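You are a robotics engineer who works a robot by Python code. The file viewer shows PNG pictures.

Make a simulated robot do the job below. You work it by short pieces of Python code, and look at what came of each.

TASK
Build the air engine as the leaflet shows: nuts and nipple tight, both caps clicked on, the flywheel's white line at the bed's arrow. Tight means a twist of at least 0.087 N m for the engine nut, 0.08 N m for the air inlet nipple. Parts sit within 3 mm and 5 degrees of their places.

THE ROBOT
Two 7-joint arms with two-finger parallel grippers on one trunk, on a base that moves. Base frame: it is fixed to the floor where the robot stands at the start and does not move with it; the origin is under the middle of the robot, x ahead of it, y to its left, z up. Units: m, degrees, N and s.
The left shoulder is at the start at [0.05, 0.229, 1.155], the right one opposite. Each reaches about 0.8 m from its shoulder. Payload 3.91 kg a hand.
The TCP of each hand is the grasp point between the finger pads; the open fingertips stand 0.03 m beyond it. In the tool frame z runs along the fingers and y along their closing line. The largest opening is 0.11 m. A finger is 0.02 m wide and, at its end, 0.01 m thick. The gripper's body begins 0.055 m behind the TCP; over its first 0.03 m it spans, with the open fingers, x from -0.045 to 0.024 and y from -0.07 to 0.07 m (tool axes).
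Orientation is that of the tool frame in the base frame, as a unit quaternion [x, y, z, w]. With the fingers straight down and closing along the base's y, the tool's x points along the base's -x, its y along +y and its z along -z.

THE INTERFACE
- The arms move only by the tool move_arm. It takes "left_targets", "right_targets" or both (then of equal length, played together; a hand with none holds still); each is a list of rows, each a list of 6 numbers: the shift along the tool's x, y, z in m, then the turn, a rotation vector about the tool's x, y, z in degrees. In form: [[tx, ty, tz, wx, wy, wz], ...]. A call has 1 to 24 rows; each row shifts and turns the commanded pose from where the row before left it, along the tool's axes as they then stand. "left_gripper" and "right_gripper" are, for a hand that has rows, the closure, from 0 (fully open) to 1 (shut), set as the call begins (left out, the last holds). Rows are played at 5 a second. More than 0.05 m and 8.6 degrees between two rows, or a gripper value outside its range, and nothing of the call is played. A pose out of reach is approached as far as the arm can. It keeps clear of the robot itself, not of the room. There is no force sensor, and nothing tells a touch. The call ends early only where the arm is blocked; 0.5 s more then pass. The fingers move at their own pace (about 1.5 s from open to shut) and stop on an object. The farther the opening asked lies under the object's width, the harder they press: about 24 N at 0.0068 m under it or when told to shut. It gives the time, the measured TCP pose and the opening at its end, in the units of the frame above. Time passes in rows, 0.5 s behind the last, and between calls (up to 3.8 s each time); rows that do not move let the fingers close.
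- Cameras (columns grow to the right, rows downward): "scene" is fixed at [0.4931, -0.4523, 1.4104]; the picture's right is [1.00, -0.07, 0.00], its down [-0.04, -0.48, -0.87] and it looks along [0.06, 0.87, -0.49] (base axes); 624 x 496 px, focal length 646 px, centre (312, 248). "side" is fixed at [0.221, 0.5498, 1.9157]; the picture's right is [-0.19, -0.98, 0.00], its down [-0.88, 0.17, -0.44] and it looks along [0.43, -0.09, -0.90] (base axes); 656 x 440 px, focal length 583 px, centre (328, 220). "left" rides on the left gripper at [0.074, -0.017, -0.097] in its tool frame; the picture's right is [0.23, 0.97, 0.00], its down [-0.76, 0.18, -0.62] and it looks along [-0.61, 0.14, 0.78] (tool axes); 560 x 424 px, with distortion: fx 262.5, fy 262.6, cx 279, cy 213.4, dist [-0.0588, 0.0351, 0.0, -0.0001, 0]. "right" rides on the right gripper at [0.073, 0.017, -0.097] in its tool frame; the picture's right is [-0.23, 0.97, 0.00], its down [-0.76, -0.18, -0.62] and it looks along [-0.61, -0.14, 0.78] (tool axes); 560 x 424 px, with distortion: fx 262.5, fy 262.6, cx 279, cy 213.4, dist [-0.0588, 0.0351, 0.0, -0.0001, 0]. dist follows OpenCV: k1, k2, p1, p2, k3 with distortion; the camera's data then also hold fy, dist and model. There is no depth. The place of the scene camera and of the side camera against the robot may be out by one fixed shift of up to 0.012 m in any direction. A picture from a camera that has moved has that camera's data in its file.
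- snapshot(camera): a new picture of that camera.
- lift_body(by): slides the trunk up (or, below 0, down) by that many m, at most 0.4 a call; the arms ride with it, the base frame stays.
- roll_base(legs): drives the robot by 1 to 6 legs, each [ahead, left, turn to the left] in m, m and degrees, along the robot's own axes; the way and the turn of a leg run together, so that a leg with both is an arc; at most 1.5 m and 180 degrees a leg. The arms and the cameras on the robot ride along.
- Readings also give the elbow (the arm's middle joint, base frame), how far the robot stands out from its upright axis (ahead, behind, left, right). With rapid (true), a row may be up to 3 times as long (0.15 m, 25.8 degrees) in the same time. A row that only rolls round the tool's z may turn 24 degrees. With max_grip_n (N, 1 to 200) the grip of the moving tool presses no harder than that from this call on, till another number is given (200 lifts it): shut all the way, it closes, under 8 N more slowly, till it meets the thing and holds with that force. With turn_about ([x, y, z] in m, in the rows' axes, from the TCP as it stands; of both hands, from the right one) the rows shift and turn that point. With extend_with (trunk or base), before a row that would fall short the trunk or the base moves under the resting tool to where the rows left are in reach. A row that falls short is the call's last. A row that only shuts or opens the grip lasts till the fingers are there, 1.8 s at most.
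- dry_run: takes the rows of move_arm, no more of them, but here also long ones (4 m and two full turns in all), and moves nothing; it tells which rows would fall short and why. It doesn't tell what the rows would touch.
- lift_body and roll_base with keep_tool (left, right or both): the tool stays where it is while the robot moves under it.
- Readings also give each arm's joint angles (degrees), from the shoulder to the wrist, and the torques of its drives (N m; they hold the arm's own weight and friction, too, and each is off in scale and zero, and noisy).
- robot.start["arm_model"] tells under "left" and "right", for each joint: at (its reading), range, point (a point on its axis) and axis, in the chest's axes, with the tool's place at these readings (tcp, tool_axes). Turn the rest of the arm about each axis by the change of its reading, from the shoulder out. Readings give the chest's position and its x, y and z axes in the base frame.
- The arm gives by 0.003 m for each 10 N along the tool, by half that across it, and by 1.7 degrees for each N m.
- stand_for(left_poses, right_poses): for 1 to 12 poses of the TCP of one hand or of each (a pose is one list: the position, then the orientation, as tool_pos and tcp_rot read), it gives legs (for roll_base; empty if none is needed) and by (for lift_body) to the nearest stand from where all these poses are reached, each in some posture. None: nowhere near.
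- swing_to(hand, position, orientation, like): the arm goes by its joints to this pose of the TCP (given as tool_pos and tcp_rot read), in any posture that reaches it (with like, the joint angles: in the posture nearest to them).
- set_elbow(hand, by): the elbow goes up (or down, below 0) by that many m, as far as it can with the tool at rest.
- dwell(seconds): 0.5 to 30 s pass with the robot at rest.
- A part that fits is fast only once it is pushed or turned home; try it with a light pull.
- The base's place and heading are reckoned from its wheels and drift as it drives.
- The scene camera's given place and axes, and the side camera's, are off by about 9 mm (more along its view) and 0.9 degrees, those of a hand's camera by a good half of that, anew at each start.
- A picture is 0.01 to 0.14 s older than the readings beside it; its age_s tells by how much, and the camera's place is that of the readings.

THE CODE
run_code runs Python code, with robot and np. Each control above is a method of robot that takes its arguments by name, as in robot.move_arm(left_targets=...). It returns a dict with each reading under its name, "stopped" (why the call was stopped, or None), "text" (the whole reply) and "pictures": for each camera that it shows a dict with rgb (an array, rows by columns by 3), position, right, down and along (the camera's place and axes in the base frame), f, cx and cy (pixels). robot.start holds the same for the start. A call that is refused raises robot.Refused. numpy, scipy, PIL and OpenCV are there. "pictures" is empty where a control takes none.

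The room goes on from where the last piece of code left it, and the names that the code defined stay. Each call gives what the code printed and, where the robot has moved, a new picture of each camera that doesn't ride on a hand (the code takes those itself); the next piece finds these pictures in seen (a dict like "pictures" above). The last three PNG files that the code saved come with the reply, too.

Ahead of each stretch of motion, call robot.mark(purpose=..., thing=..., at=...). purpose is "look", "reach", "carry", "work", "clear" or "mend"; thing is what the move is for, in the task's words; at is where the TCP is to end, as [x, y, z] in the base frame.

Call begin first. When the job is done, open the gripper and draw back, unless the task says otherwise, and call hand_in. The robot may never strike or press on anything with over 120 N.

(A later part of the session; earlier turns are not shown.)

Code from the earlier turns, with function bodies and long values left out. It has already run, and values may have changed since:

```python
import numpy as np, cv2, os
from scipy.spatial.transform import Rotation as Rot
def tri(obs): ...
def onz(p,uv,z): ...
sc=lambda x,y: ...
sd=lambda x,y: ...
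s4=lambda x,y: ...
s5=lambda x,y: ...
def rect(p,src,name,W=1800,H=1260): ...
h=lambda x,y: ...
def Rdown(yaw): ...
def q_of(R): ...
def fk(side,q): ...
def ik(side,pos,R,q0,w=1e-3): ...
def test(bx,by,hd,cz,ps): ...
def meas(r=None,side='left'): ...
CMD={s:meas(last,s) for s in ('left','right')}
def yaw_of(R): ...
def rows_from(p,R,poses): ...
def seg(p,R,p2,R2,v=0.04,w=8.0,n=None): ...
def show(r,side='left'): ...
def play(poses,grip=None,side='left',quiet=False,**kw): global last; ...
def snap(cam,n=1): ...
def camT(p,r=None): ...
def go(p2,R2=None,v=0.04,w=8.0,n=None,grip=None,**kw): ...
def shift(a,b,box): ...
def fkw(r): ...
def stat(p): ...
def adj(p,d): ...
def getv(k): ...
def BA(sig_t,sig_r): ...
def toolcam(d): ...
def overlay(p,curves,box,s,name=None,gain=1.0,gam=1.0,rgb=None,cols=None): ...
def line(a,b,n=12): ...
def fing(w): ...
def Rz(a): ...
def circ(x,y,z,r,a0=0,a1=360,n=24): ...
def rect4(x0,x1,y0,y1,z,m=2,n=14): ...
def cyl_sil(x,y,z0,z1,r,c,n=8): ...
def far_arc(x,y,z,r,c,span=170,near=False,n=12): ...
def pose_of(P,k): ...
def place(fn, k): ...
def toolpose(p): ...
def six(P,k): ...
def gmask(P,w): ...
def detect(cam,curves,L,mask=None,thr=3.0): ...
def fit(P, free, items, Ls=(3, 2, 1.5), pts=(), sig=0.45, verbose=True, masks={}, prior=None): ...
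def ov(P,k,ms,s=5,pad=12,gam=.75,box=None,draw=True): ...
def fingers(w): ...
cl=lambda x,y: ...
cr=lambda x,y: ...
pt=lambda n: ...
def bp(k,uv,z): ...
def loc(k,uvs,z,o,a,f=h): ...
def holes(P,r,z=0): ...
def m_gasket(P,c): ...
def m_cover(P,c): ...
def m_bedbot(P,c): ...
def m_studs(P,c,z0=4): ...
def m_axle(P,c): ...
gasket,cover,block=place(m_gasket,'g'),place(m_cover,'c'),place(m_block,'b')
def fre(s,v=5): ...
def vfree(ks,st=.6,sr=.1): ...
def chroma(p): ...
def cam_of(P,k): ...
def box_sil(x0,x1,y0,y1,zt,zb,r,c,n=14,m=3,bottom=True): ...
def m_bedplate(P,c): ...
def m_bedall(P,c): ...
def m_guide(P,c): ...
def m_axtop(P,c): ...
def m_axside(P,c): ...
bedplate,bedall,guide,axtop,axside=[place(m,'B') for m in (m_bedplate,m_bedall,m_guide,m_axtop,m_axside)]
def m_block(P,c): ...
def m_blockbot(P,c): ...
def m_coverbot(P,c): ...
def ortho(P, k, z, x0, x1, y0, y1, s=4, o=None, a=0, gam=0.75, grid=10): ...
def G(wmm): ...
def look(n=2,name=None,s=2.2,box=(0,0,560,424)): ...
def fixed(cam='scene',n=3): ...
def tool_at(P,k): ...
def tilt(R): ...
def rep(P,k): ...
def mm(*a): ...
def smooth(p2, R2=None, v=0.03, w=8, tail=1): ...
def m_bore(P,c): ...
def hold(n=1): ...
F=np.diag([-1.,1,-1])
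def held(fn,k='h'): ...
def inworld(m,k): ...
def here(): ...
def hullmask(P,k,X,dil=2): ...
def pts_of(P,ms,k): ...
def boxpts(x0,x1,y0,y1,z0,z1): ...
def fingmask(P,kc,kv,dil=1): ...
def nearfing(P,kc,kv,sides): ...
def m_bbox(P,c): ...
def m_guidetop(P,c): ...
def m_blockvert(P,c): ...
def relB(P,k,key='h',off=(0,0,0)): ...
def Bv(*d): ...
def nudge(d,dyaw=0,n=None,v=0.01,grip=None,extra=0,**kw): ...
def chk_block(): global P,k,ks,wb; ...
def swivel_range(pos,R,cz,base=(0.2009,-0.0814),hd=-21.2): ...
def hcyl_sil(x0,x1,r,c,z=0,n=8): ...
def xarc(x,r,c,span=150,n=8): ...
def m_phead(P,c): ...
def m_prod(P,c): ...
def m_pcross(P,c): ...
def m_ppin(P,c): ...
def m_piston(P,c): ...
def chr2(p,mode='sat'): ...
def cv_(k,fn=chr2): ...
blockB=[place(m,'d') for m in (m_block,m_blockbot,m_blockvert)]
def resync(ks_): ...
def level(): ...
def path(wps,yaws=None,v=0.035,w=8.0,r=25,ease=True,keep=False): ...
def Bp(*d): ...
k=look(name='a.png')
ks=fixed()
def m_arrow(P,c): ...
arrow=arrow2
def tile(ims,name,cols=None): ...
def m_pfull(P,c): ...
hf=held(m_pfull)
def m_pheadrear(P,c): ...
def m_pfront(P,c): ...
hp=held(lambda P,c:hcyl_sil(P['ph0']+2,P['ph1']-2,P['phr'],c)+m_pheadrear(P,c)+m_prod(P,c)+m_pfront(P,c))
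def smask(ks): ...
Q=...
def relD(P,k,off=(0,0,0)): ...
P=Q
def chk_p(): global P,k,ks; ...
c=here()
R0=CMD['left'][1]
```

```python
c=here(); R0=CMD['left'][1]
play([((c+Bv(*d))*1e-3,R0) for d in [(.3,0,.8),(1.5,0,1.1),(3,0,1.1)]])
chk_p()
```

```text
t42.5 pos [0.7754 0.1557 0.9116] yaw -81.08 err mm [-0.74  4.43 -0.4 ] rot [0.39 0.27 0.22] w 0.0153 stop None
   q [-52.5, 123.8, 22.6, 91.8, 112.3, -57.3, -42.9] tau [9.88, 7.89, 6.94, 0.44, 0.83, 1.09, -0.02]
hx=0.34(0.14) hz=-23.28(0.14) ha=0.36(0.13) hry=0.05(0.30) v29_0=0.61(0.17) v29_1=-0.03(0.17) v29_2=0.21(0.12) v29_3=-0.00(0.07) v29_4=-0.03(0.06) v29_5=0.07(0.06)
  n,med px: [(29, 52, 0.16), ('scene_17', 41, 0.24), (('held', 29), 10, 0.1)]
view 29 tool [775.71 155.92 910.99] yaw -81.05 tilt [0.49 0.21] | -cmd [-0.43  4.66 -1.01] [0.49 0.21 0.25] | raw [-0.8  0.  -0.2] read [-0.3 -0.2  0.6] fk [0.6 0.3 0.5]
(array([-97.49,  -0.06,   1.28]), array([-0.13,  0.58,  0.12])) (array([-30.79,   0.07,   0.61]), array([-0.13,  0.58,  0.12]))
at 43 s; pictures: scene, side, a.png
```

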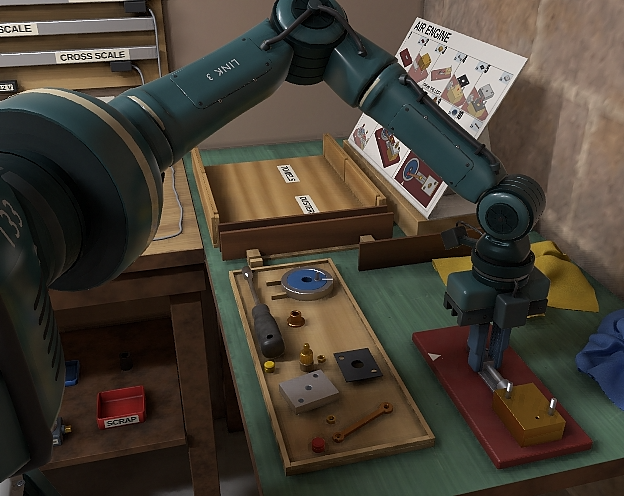

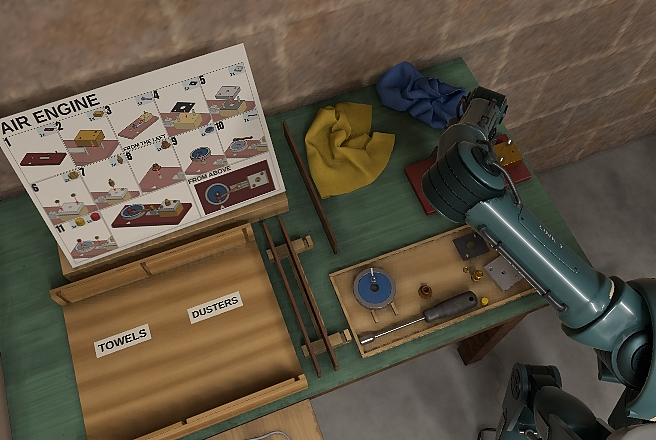

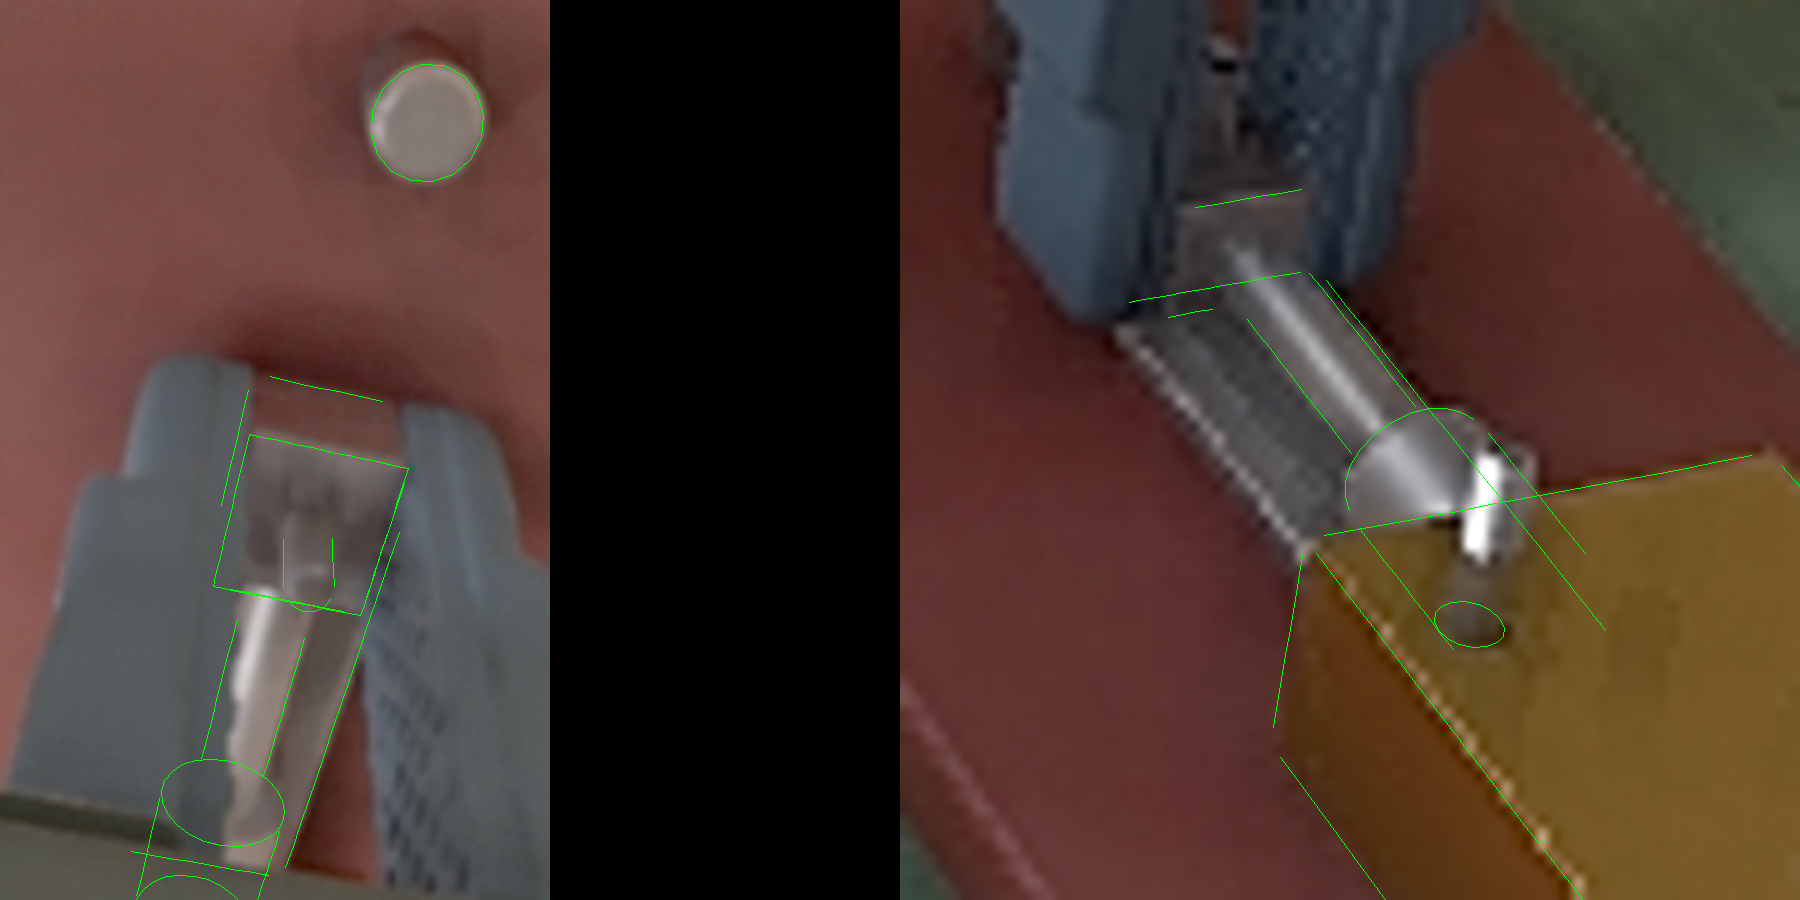

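```python
def bedmove(ks,ms=None):
    Q=fit(P,dict(Bx=3,By=3,Ba=2),[(ks,ms or [bedplate,arrow])],Ls=(2,1.3),verbose=False); print('bed moved',np.round([Q[a]-P[a] for a in('Bx','By','Ba')],2)); return Q
bedmove('scene_11');bedmove(ks)
c=here(); R0=CMD['left'][1]; R1=Rot.from_rotvec(Bv(0,-.5,0),degrees=True).as_matrix()@R0
play([((c+Bv(*d))*1e-3,R1) for d in [(1,0,0),(2,0,0),(3,0,0)]])
chk_p(); bedmove(ks)
```

```text
bed moved [ 0.04 -0.31 -0.01]
bed moved [-0.06 -0.23 -0.08]
t43.4 pos [0.7773 0.1486 0.9121] yaw -81.40 err mm [0.7 0.3 0.1] rot [ 0.34 -0.1  -0.1 ] w 0.0153 stop None
   q [-52.8, 124.1, 23.0, 92.1, 112.5, -56.6, -42.8] tau [11.12, 6.6, 5.9, -1.4, 0.32, 0.23, -0.1]
hx=0.38(0.14) hz=-23.27(0.14) ha=0.36(0.14) hry=0.05(0.36) v30_0=0.16(0.16) v30_1=-0.59(0.18) v30_2=0.15(0.13) v30_3=0.01(0.07) v30_4=-0.06(0.06) v30_5=0.04(0.06)
  n,med px: [(30, 51, 0.19), ('scene_18', 25, 0.49), (('held', 30), 10, 0.08)]
view 30 tool [776.79 149.42 910.77] yaw -81.38 tilt [-0.07 -0.05] | -cmd [ 0.18  1.12 -1.23] [ 0.43  0.03 -0.08] | raw [-0.3  0.1 -0.3] read [ 0.5 -0.8  1.3] fk [0.2 0.1 0.1]
(array([-90.62,   0.03,   1.08]), array([ 0.04, -0.02, -0.21])) (array([-23.92,  -0.22,   1.1 ]), array([ 0.04, -0.02, -0.21]))
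bed moved [-0.12 -0.21 -0.07]
at 43 s; pictures: scene, side, a.png
```

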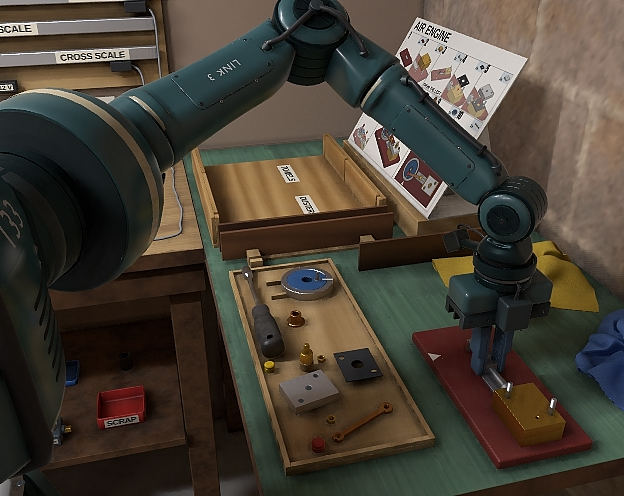

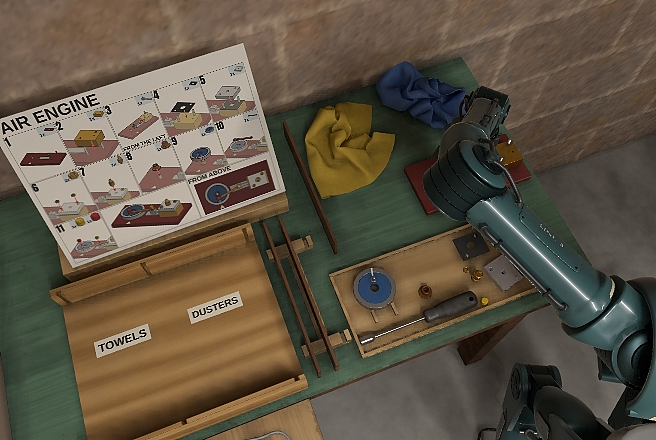

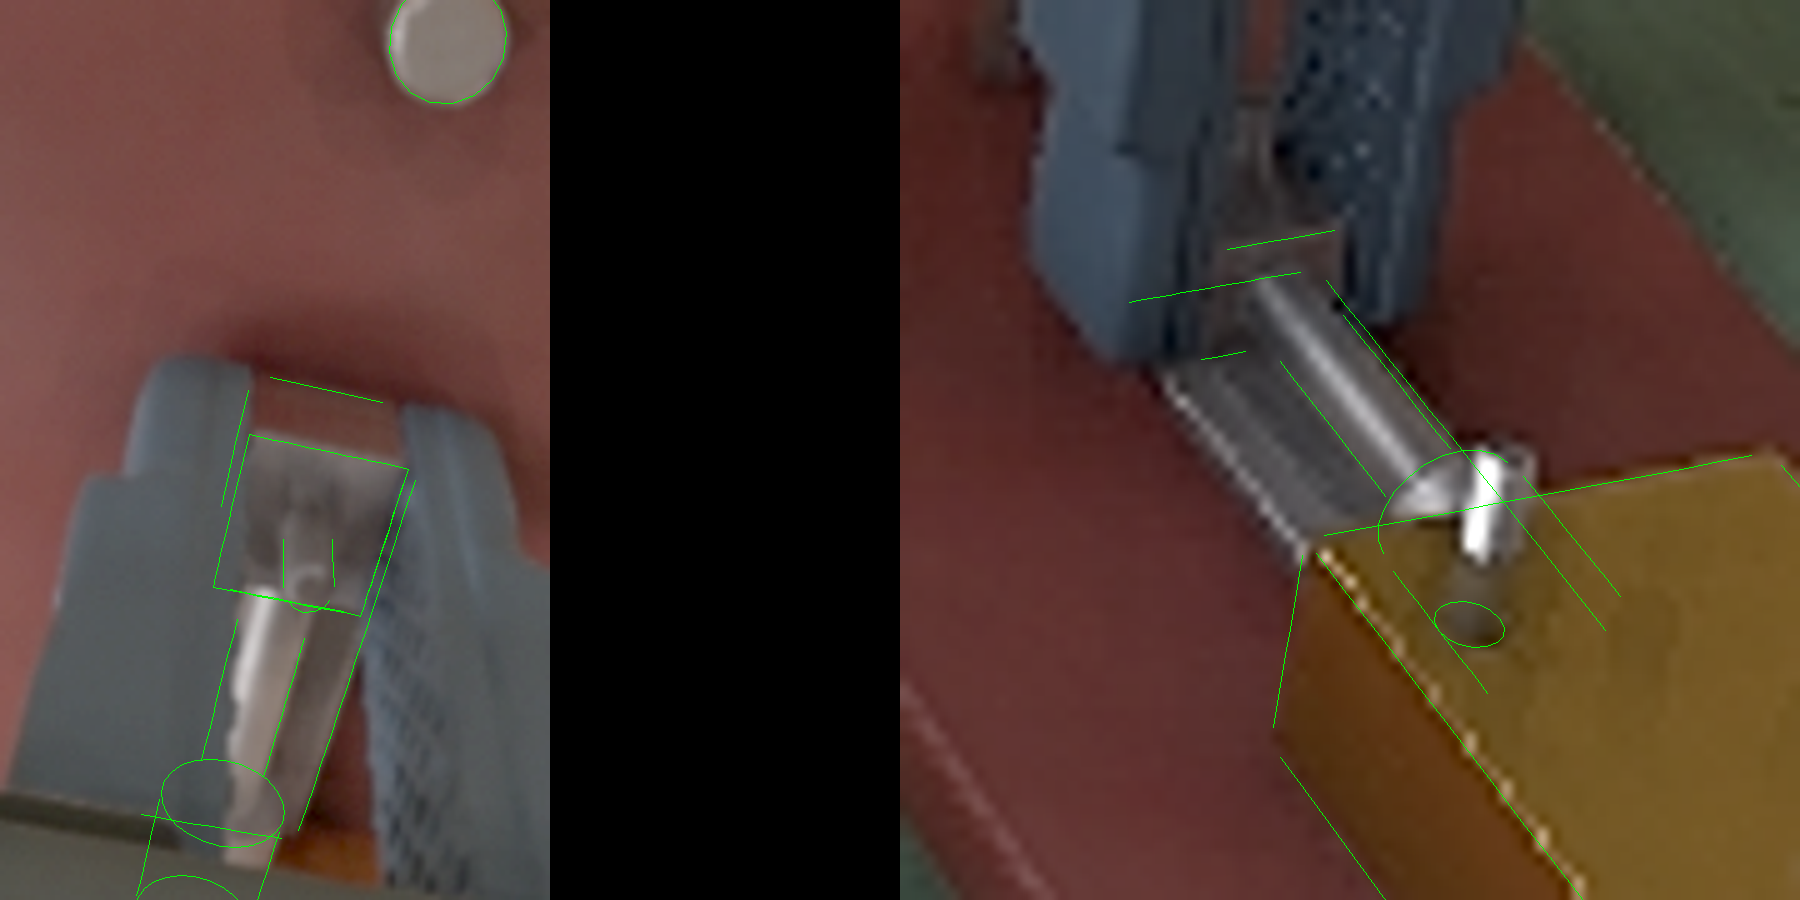

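```python
def m_rod(P,c):
    L=P['rL']/2; o=[]
    for s,k in((1,'A'),(-1,'B')):
        o+=[circ(s*L,0,0,P['ri'+k],n=12),far_arc(s*L,0,0,P['ro'+k],c,170,n=10),far_arc(s*L,0,-P['rH'],P['ro'+k],c,120,near=True,n=8)]
    return o+box_sil(-L+10,L-10,-P['rW']/2,P['rW']/2,-P['rT'],-P['rH']+P['rT'],.4,c,n=12,m=0)[::2]
rod=place(m_rod,'r')
P.update(rL=75,riA=3,riB=2.7,roA=7.5,roB=6.8,rH=4,rW=6,rT=0.3,rx=609.5,ry=84.5,rz=870.8,ra=33.4)
fly0=dict(fx=573,fy=386.3,fz=880.5,fa=6,fR=38,fb=31,fh=7,fr=15,fpr=3,fpH=13,fH=10,fbz=0,flw=1.2)
P.update(fly0)
def m_flytop(P,c): return [circ(0,0,P['fbz'],P['fb'],15,345,n=36),circ(0,0,P['fbz'],P['fh'],n=20),far_arc(0,0,-.3,P['fR'],c,160,n=24)]
def m_flybot(P,c): return [far_arc(0,0,-P['fH'],P['fR'],c,150,near=True,n=24)]
def m_flyline(P,c): return [line([23,s*P['flw'],0],[30,s*P['flw'],0],5) for s in(-1,1)]
def m_flypin(P,c): return cyl_sil(P['fr'],0,4,P['fpH']-1,P['fpr'],c,n=5)+[far_arc(P['fr'],0,P['fpH'],P['fpr']-.3,c,140,n=5)]
def m_fly(P,c): return m_flytop(P,c)+m_flybot(P,c)+m_flyline(P,c)+m_flypin(P,c)
fly=place(m_fly,'f')
P=fit(P,fre('rx ry rz ra rL riA riB roA roB rW rH',2),[(i,[rod]) for i in (0,1,5,18,25,'scene','side')],Ls=(3,2,1.3))
P=fit(P,fre('fx fy fz fa fR fb fh fH flw',3),[(i,[place(lambda P,c:m_flytop(P,c)+m_flybot(P,c)+m_flyline(P,c),'f')]) for i in (0,6,18,23,9,'scene_11','side')],Ls=(4,2,1.3))
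tile([ov(P,i,[rod],s=620,pad=6) for i in (5,18,25,'scene',0,1)],'a.png',3)
tile([ov(P,i,[fly],s=620,pad=6) for i in (18,23,0,'scene_11','side',9)],'b.png',3)
```

```text
rx=609.72(0.05) ry=83.85(0.04) rz=871.01(0.09) ra=33.35(0.07) rL=75.07(0.10) riA=3.10(0.07) riB=2.43(0.07) roA=7.87(0.08) roB=6.22(0.08) rW=7.06(0.18) rH=4.38(0.17)
  n,med px: [(0, 84, 0.31), (1, 48, 0.38), (5, 70, 0.16), (18, 88, 0.25), (25, 38, 0.67), ('scene', 89, 0.12), ('side', 87, 0.16)]
fx=572.78(0.06) fy=384.63(0.08) fz=880.95(0.09) fa=4.93(0.38) fR=39.79(0.07) fb=31.22(0.06) fh=7.99(0.09) fH=5.03(0.21) flw=2.28(0.17)
  n,med px: [(0, 39, 0.38), (6, 26, 0.55), (18, 112, 0.53), (23, 75, 0.32), (9, 14, 0.63), ('scene_11', 73, 0.28), ('side', 116, 0.26)]
at 43 s; pictures: a.png, b.png
```

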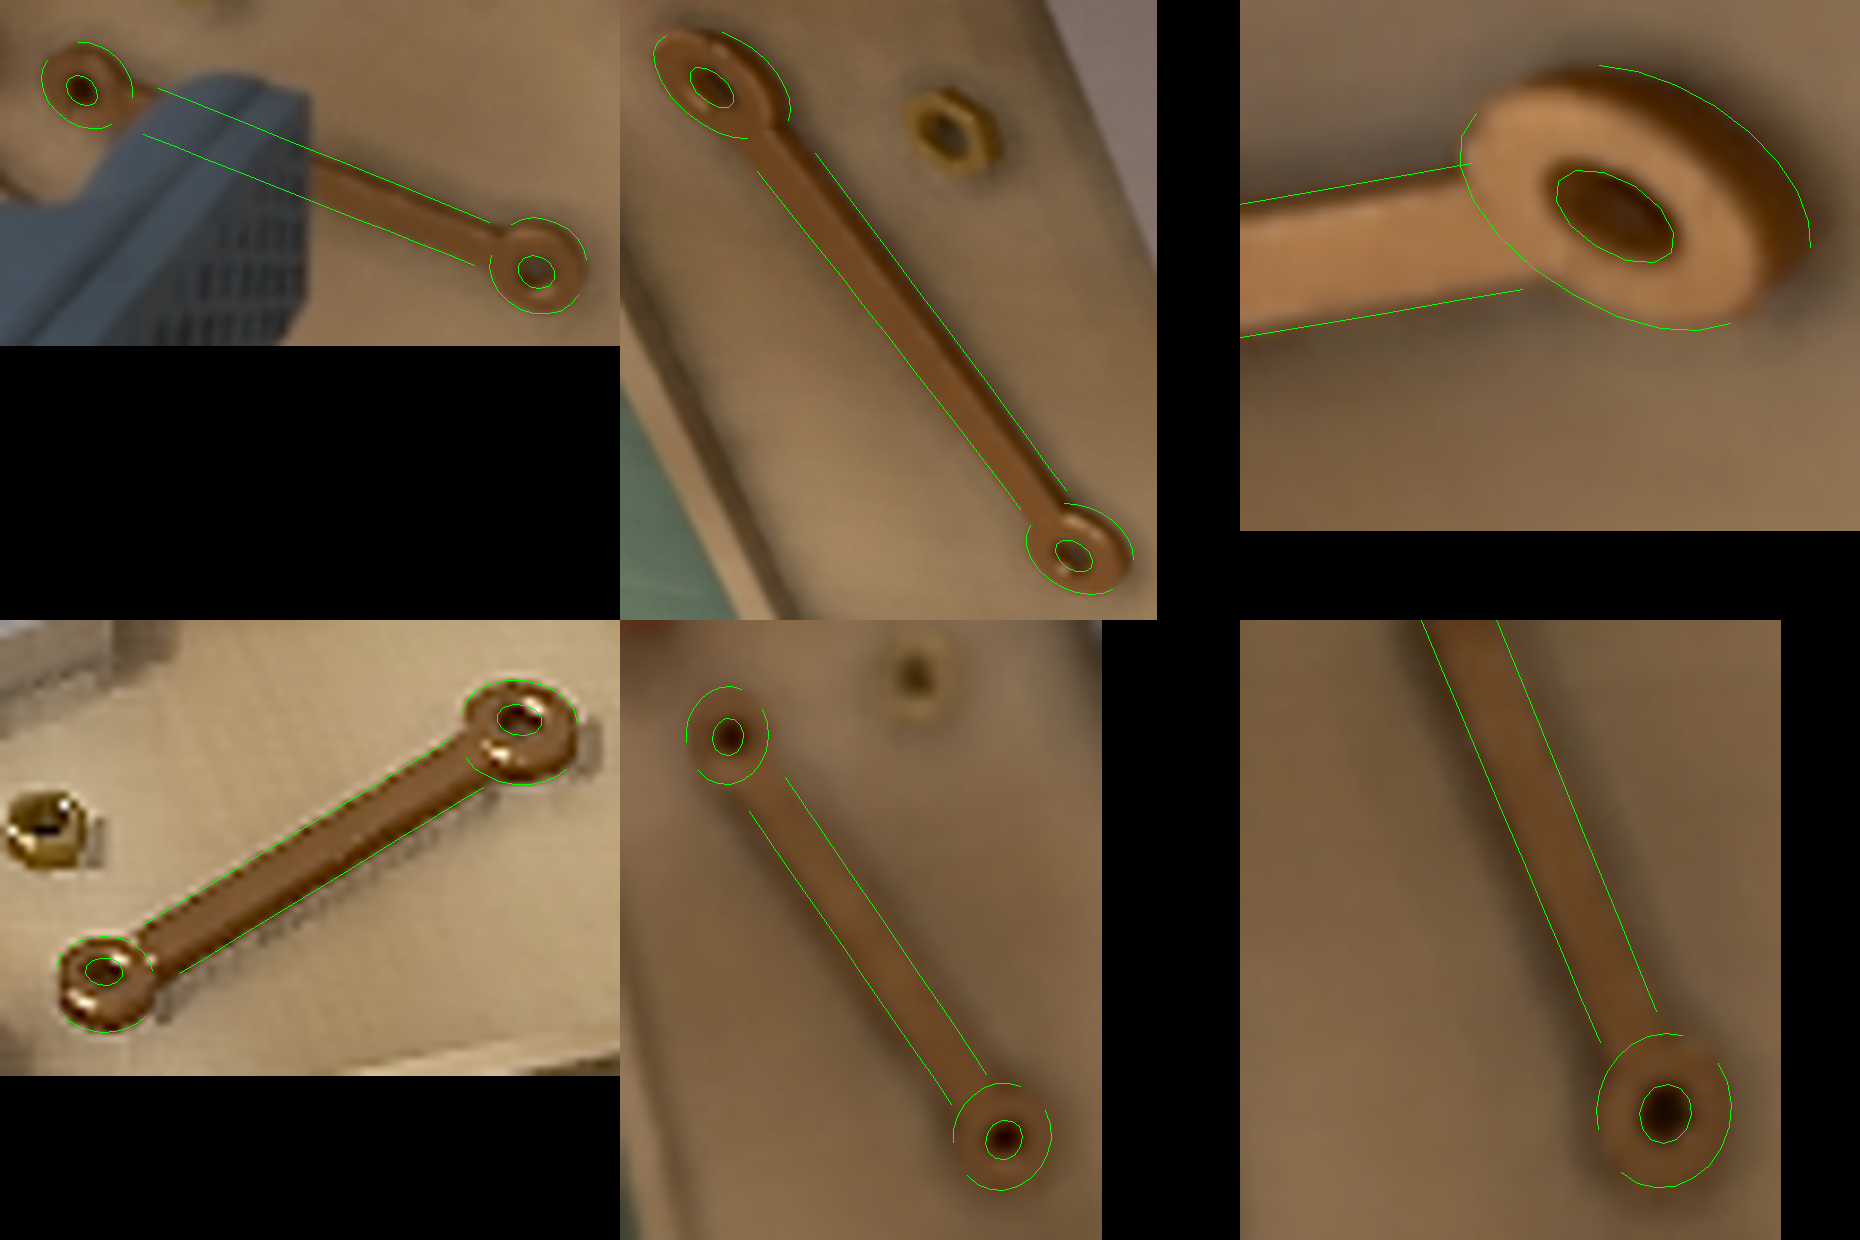

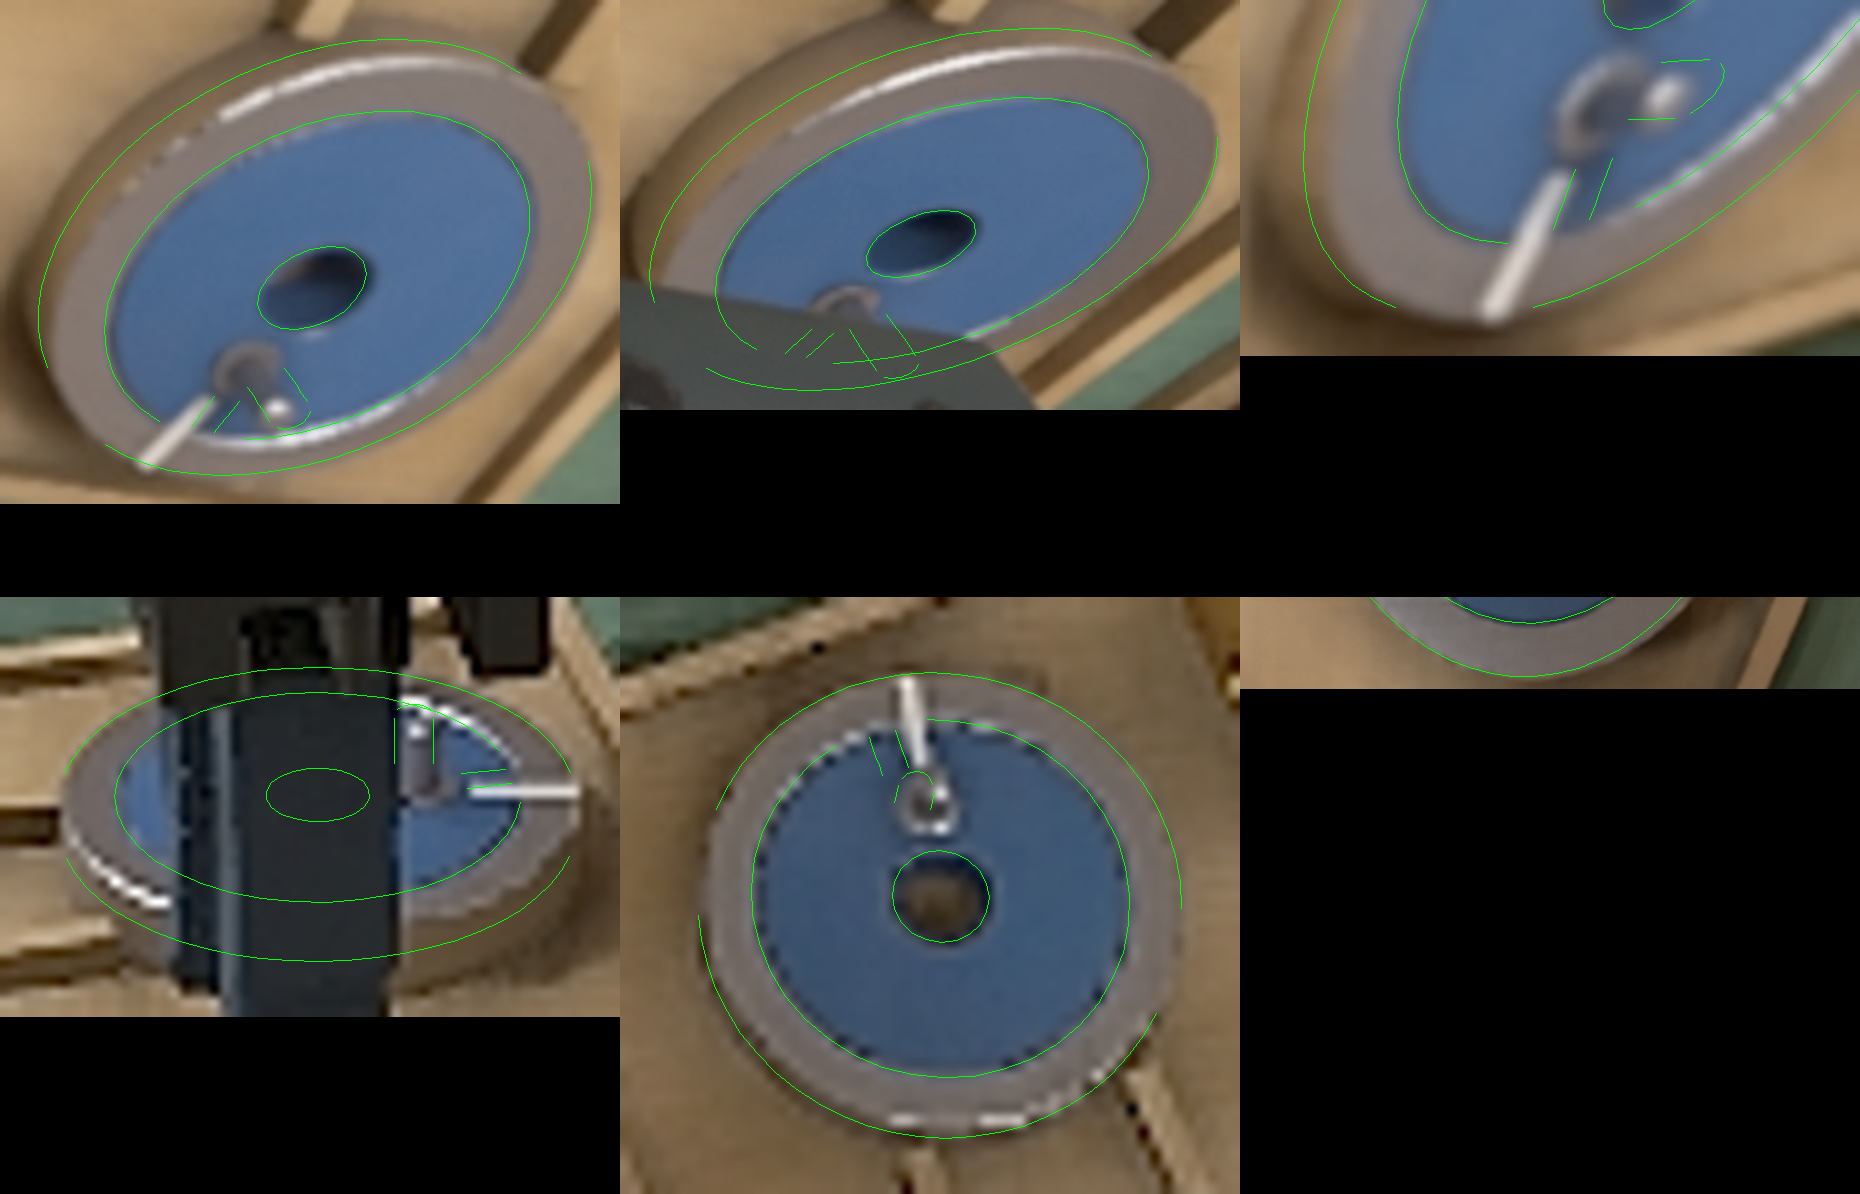

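```python
P.update(fa=-3.5,flw=1.2,fr=16,fH=12,fpH=12,fcr=5,fcH=1)
def m_flypin(P,c): return cyl_sil(P['fr'],0,5,P['fpH']-1,P['fpr'],c,n=5)+[far_arc(P['fr'],0,P['fpH'],P['fpr']-.3,c,140,n=5),far_arc(P['fr'],0,P['fcH'],P['fcr'],c,220,near=True,n=12)]
P=fit(P,fre('fx fy fz fa fR fb fh fH flw fr fpH fcr fcH fpr',2),[(i,[fly]) for i in (0,6,18,23,9,'scene_p','scene','side')],Ls=(2,1.5,1.2))
tile([ov(P,i,[fly],s=620,pad=6) for i in (18,23,0,'scene_p','side',9)],'b.png',3)
print(-137+np.sqrt(75**2-P['fr']**2))
```

```text
fx=572.66(0.05) fy=384.40(0.07) fz=881.11(0.07) fa=-3.64(0.33) fR=39.96(0.06) fb=31.21(0.06) fh=7.92(0.08) fH=12.95(0.13) flw=2.00(0.16) fr=16.40(0.11) fpH=11.76(0.30) fcr=5.87(0.15) fcH=2.31(0.28) fpr=2.67(0.11)
  n,med px: [(0, 71, 0.34), (6, 24, 0.56), (18, 142, 0.57), (23, 76, 0.36), (9, 13, 0.62), ('scene_p', 144, 0.25), ('scene', 140, 0.24), ('side', 147, 0.23)]
-63.81444475519595
at 43 s; pictures: b.png
```

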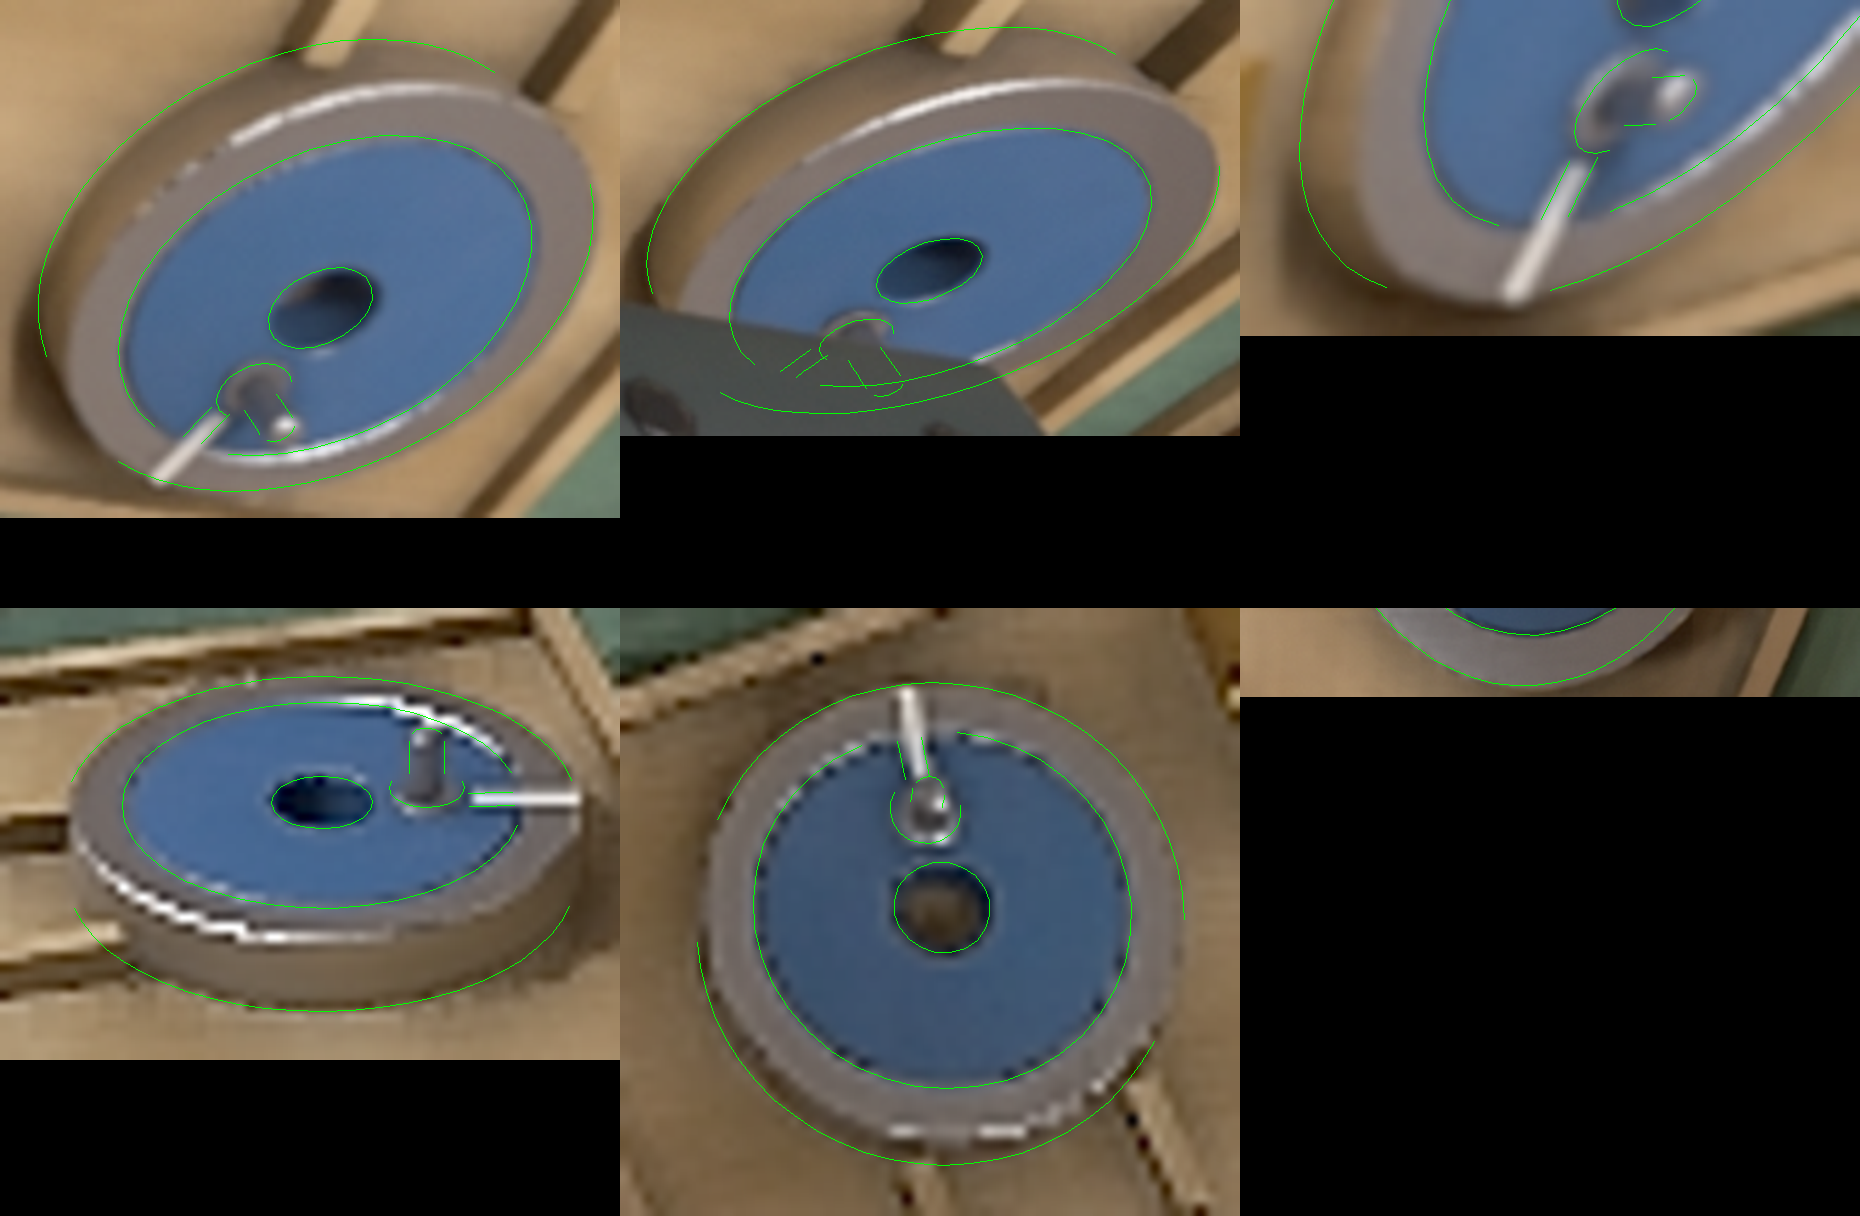

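```python
play(path([here()+Bv(26.6,0,-.2)],v=0.005,keep=True))
k=look(name='b.png'); ks=fixed()
def m_guide0(P,c): return [line([P['G0'],-9,P['GH']],[P['G0'],9,P['GH']],8)]
P=fit(P,vfree([k],.5,.08),[(k,[bedplate,arrow,axtop])],Ls=(3,2,1.3)); rep(P,k)
print(relB(P,k),relD(P,k))
tile([ov(P,k,[inworld(hf,k),axtop,arrow,guide],s=3.6,box=(170,0,370,250),gam=.55),ov(P,ks,[inworld(hp,k),guide]+blockB,s=12,box=(460,345,535,420))],'a.png')
```

```text
t45.2 pos [0.7817 0.1225 0.9115] yaw -81.33 err mm [ 0.97  0.48 -0.3 ] rot [ 0.26 -0.02 -0.03] w 0.0153 stop None
   q [-55.4, 127.8, 25.4, 91.1, 114.2, -55.9, -40.6] tau [11.24, 4.56, 5.23, -1.71, 0.06, 0.45, -0.06]
v31_0=0.17(0.19) v31_1=-0.62(0.19) v31_2=0.15(0.13) v31_3=0.03(0.07) v31_4=0.01(0.06) v31_5=0.01(0.07)
  n,med px: [(31, 27, 0.13)]
view 31 tool [781.12 123.18 910.72] yaw -81.24 tilt [-0.23 -0.02] | -cmd [ 0.39  1.16 -1.08] [0.26 0.06 0.06] | raw [-0.6 -0.3  0.3] read [ 0.6 -0.7  0.8] fk [-0.5 -0.1  1.3]
(array([-63.997 ,  -0.509 ,  12.3871]), array([-0.0149, -0.1796,  0.1998])) (array([-63.96,   0.09,   1.03]), array([-0.01, -0.18, -0.07]))
at 45 s; pictures: scene, side, b.png, a.png
```

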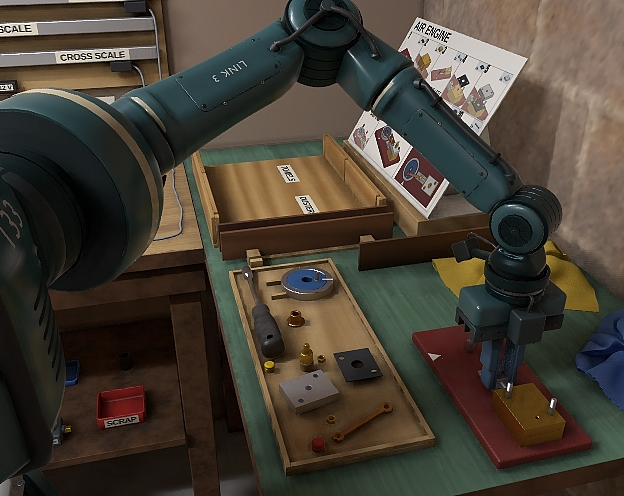

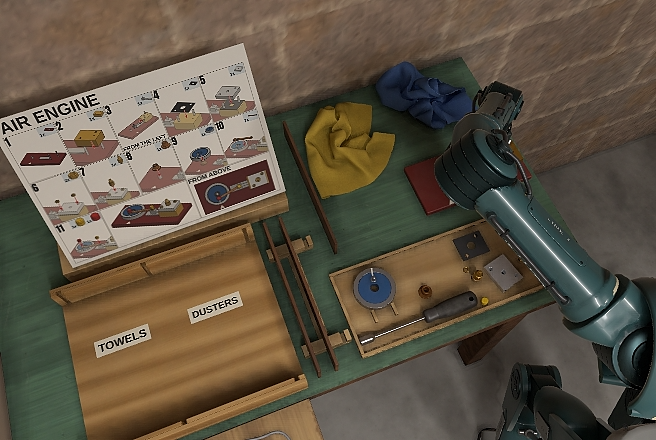

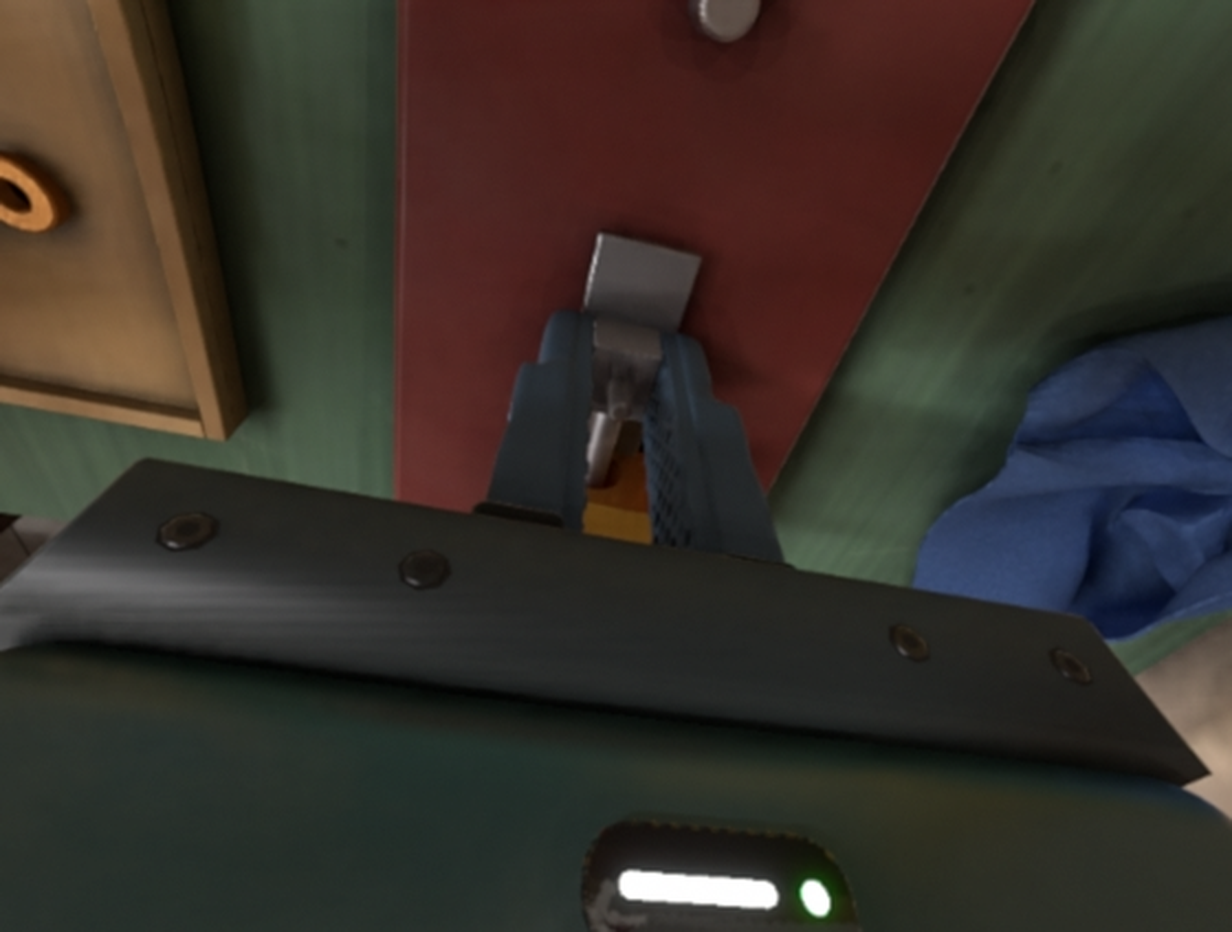

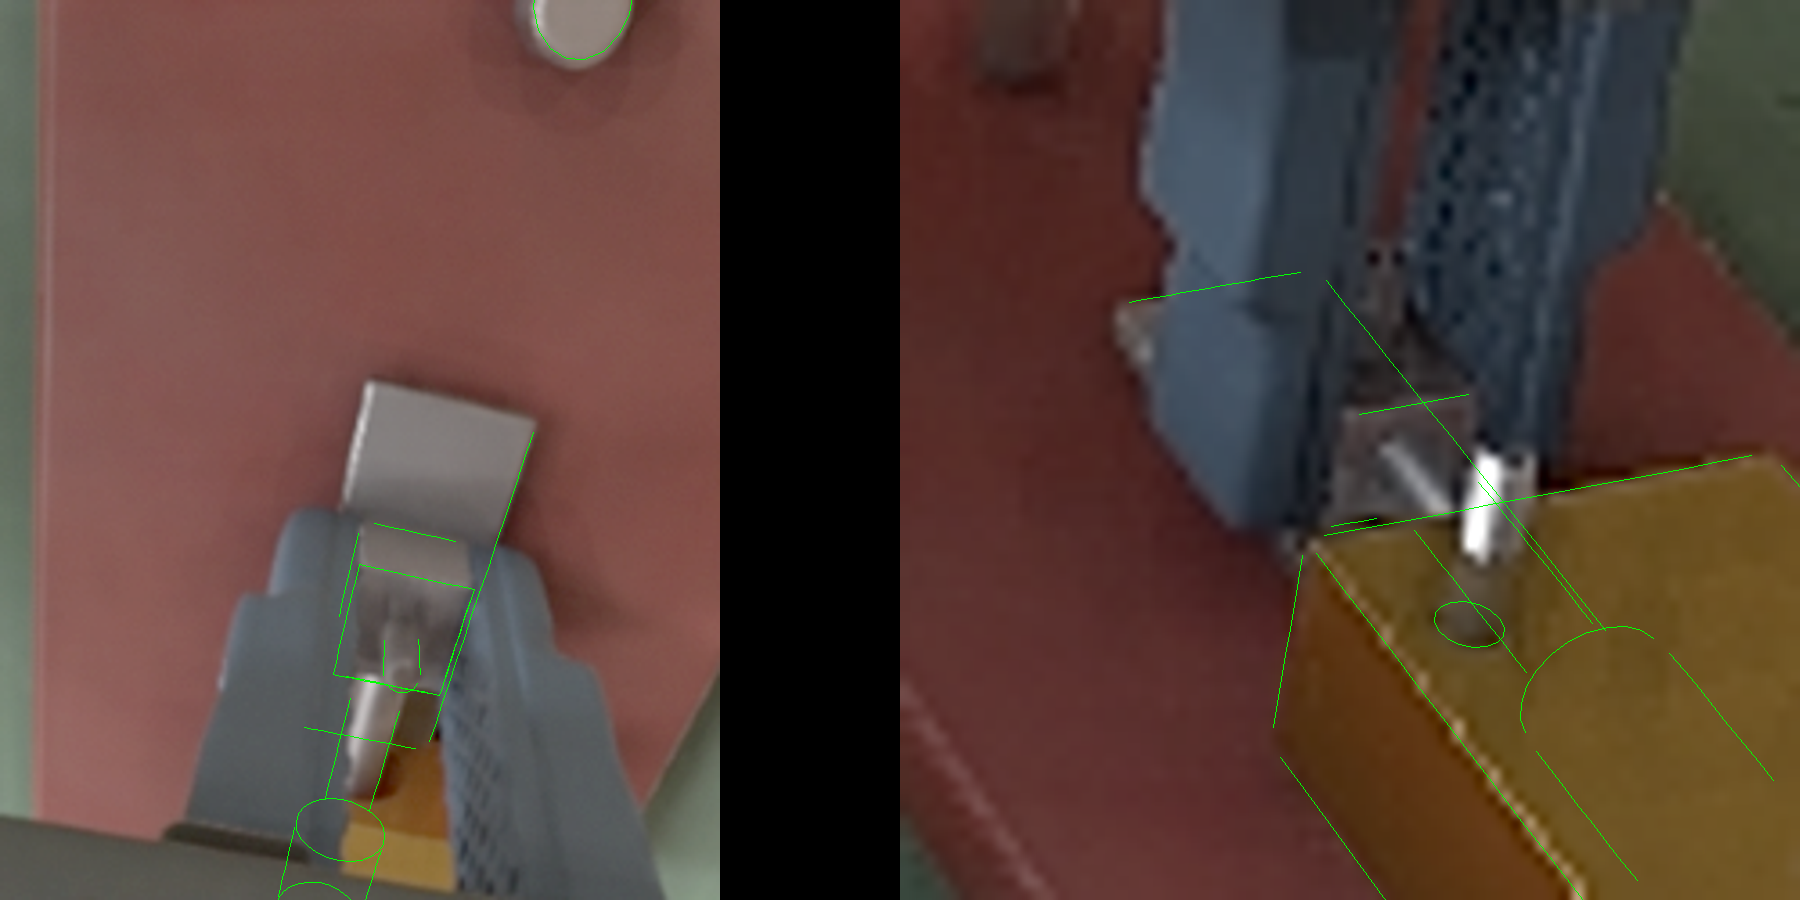

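```python
robot.mark(purpose='clear',thing='piston',at=list((here()+[0,0,50])*1e-3))
play(hold(1),grip=G(27),quiet=True)
c=here(); tg=np.array([P['gx'],P['gy'],P['gz']+30])
ps=path([c+[0,0,55],tg+[0,0,50],tg+[0,0,8]],P['ga'],v=0.035)
play(ps[:2],quiet=True)
robot.mark(purpose='reach',thing='gasket',at=list((tg-[0,0,3.5])*1e-3))
play(ps[2:],grip=G(55))
k=look(name='a.png'); ks=fixed()
P=fit(P,vfree([k],.5,.08),[(k,[gasket,cover])],Ls=(3,2,1.3)); t,R=rep(P,k); print('gasket in hand',(R@F).T@(np.array([P['gx'],P['gy'],P['gz']])-t))
```

```text
t48.6 pos [0.6177 0.1798 0.9131] yaw -81.24 err mm [-1.22 -0.14 -0.56] rot [ 0.07  0.09 -0.01] w 0.0553 stop None
   q [0.6, 106.6, -24.2, 128.2, 89.2, -61.6, -25.3] tau [4.56, 9.54, 4.58, 0.3, -0.11, -0.02, 0.0]
v32_0=1.50(0.18) v32_1=0.09(0.20) v32_2=-0.49(0.14) v32_3=0.03(0.07) v32_4=0.05(0.06) v32_5=0.03(0.04)
  n,med px: [(32, 191, 0.24)]
view 32 tool [618.49 180.71 913.53] yaw -81.19 tilt [0.08 0.05] | -cmd [-0.43  0.78 -0.13] [0.08 0.04 0.04] | raw [-2.  -0.8 -0.4] read [-0.8 -0.9 -0.4] fk [0.7 0.5 1. ]
gasket in hand [  0.8903   0.3302 -37.8688]
at 49 s; pictures: scene, side, a.png
```

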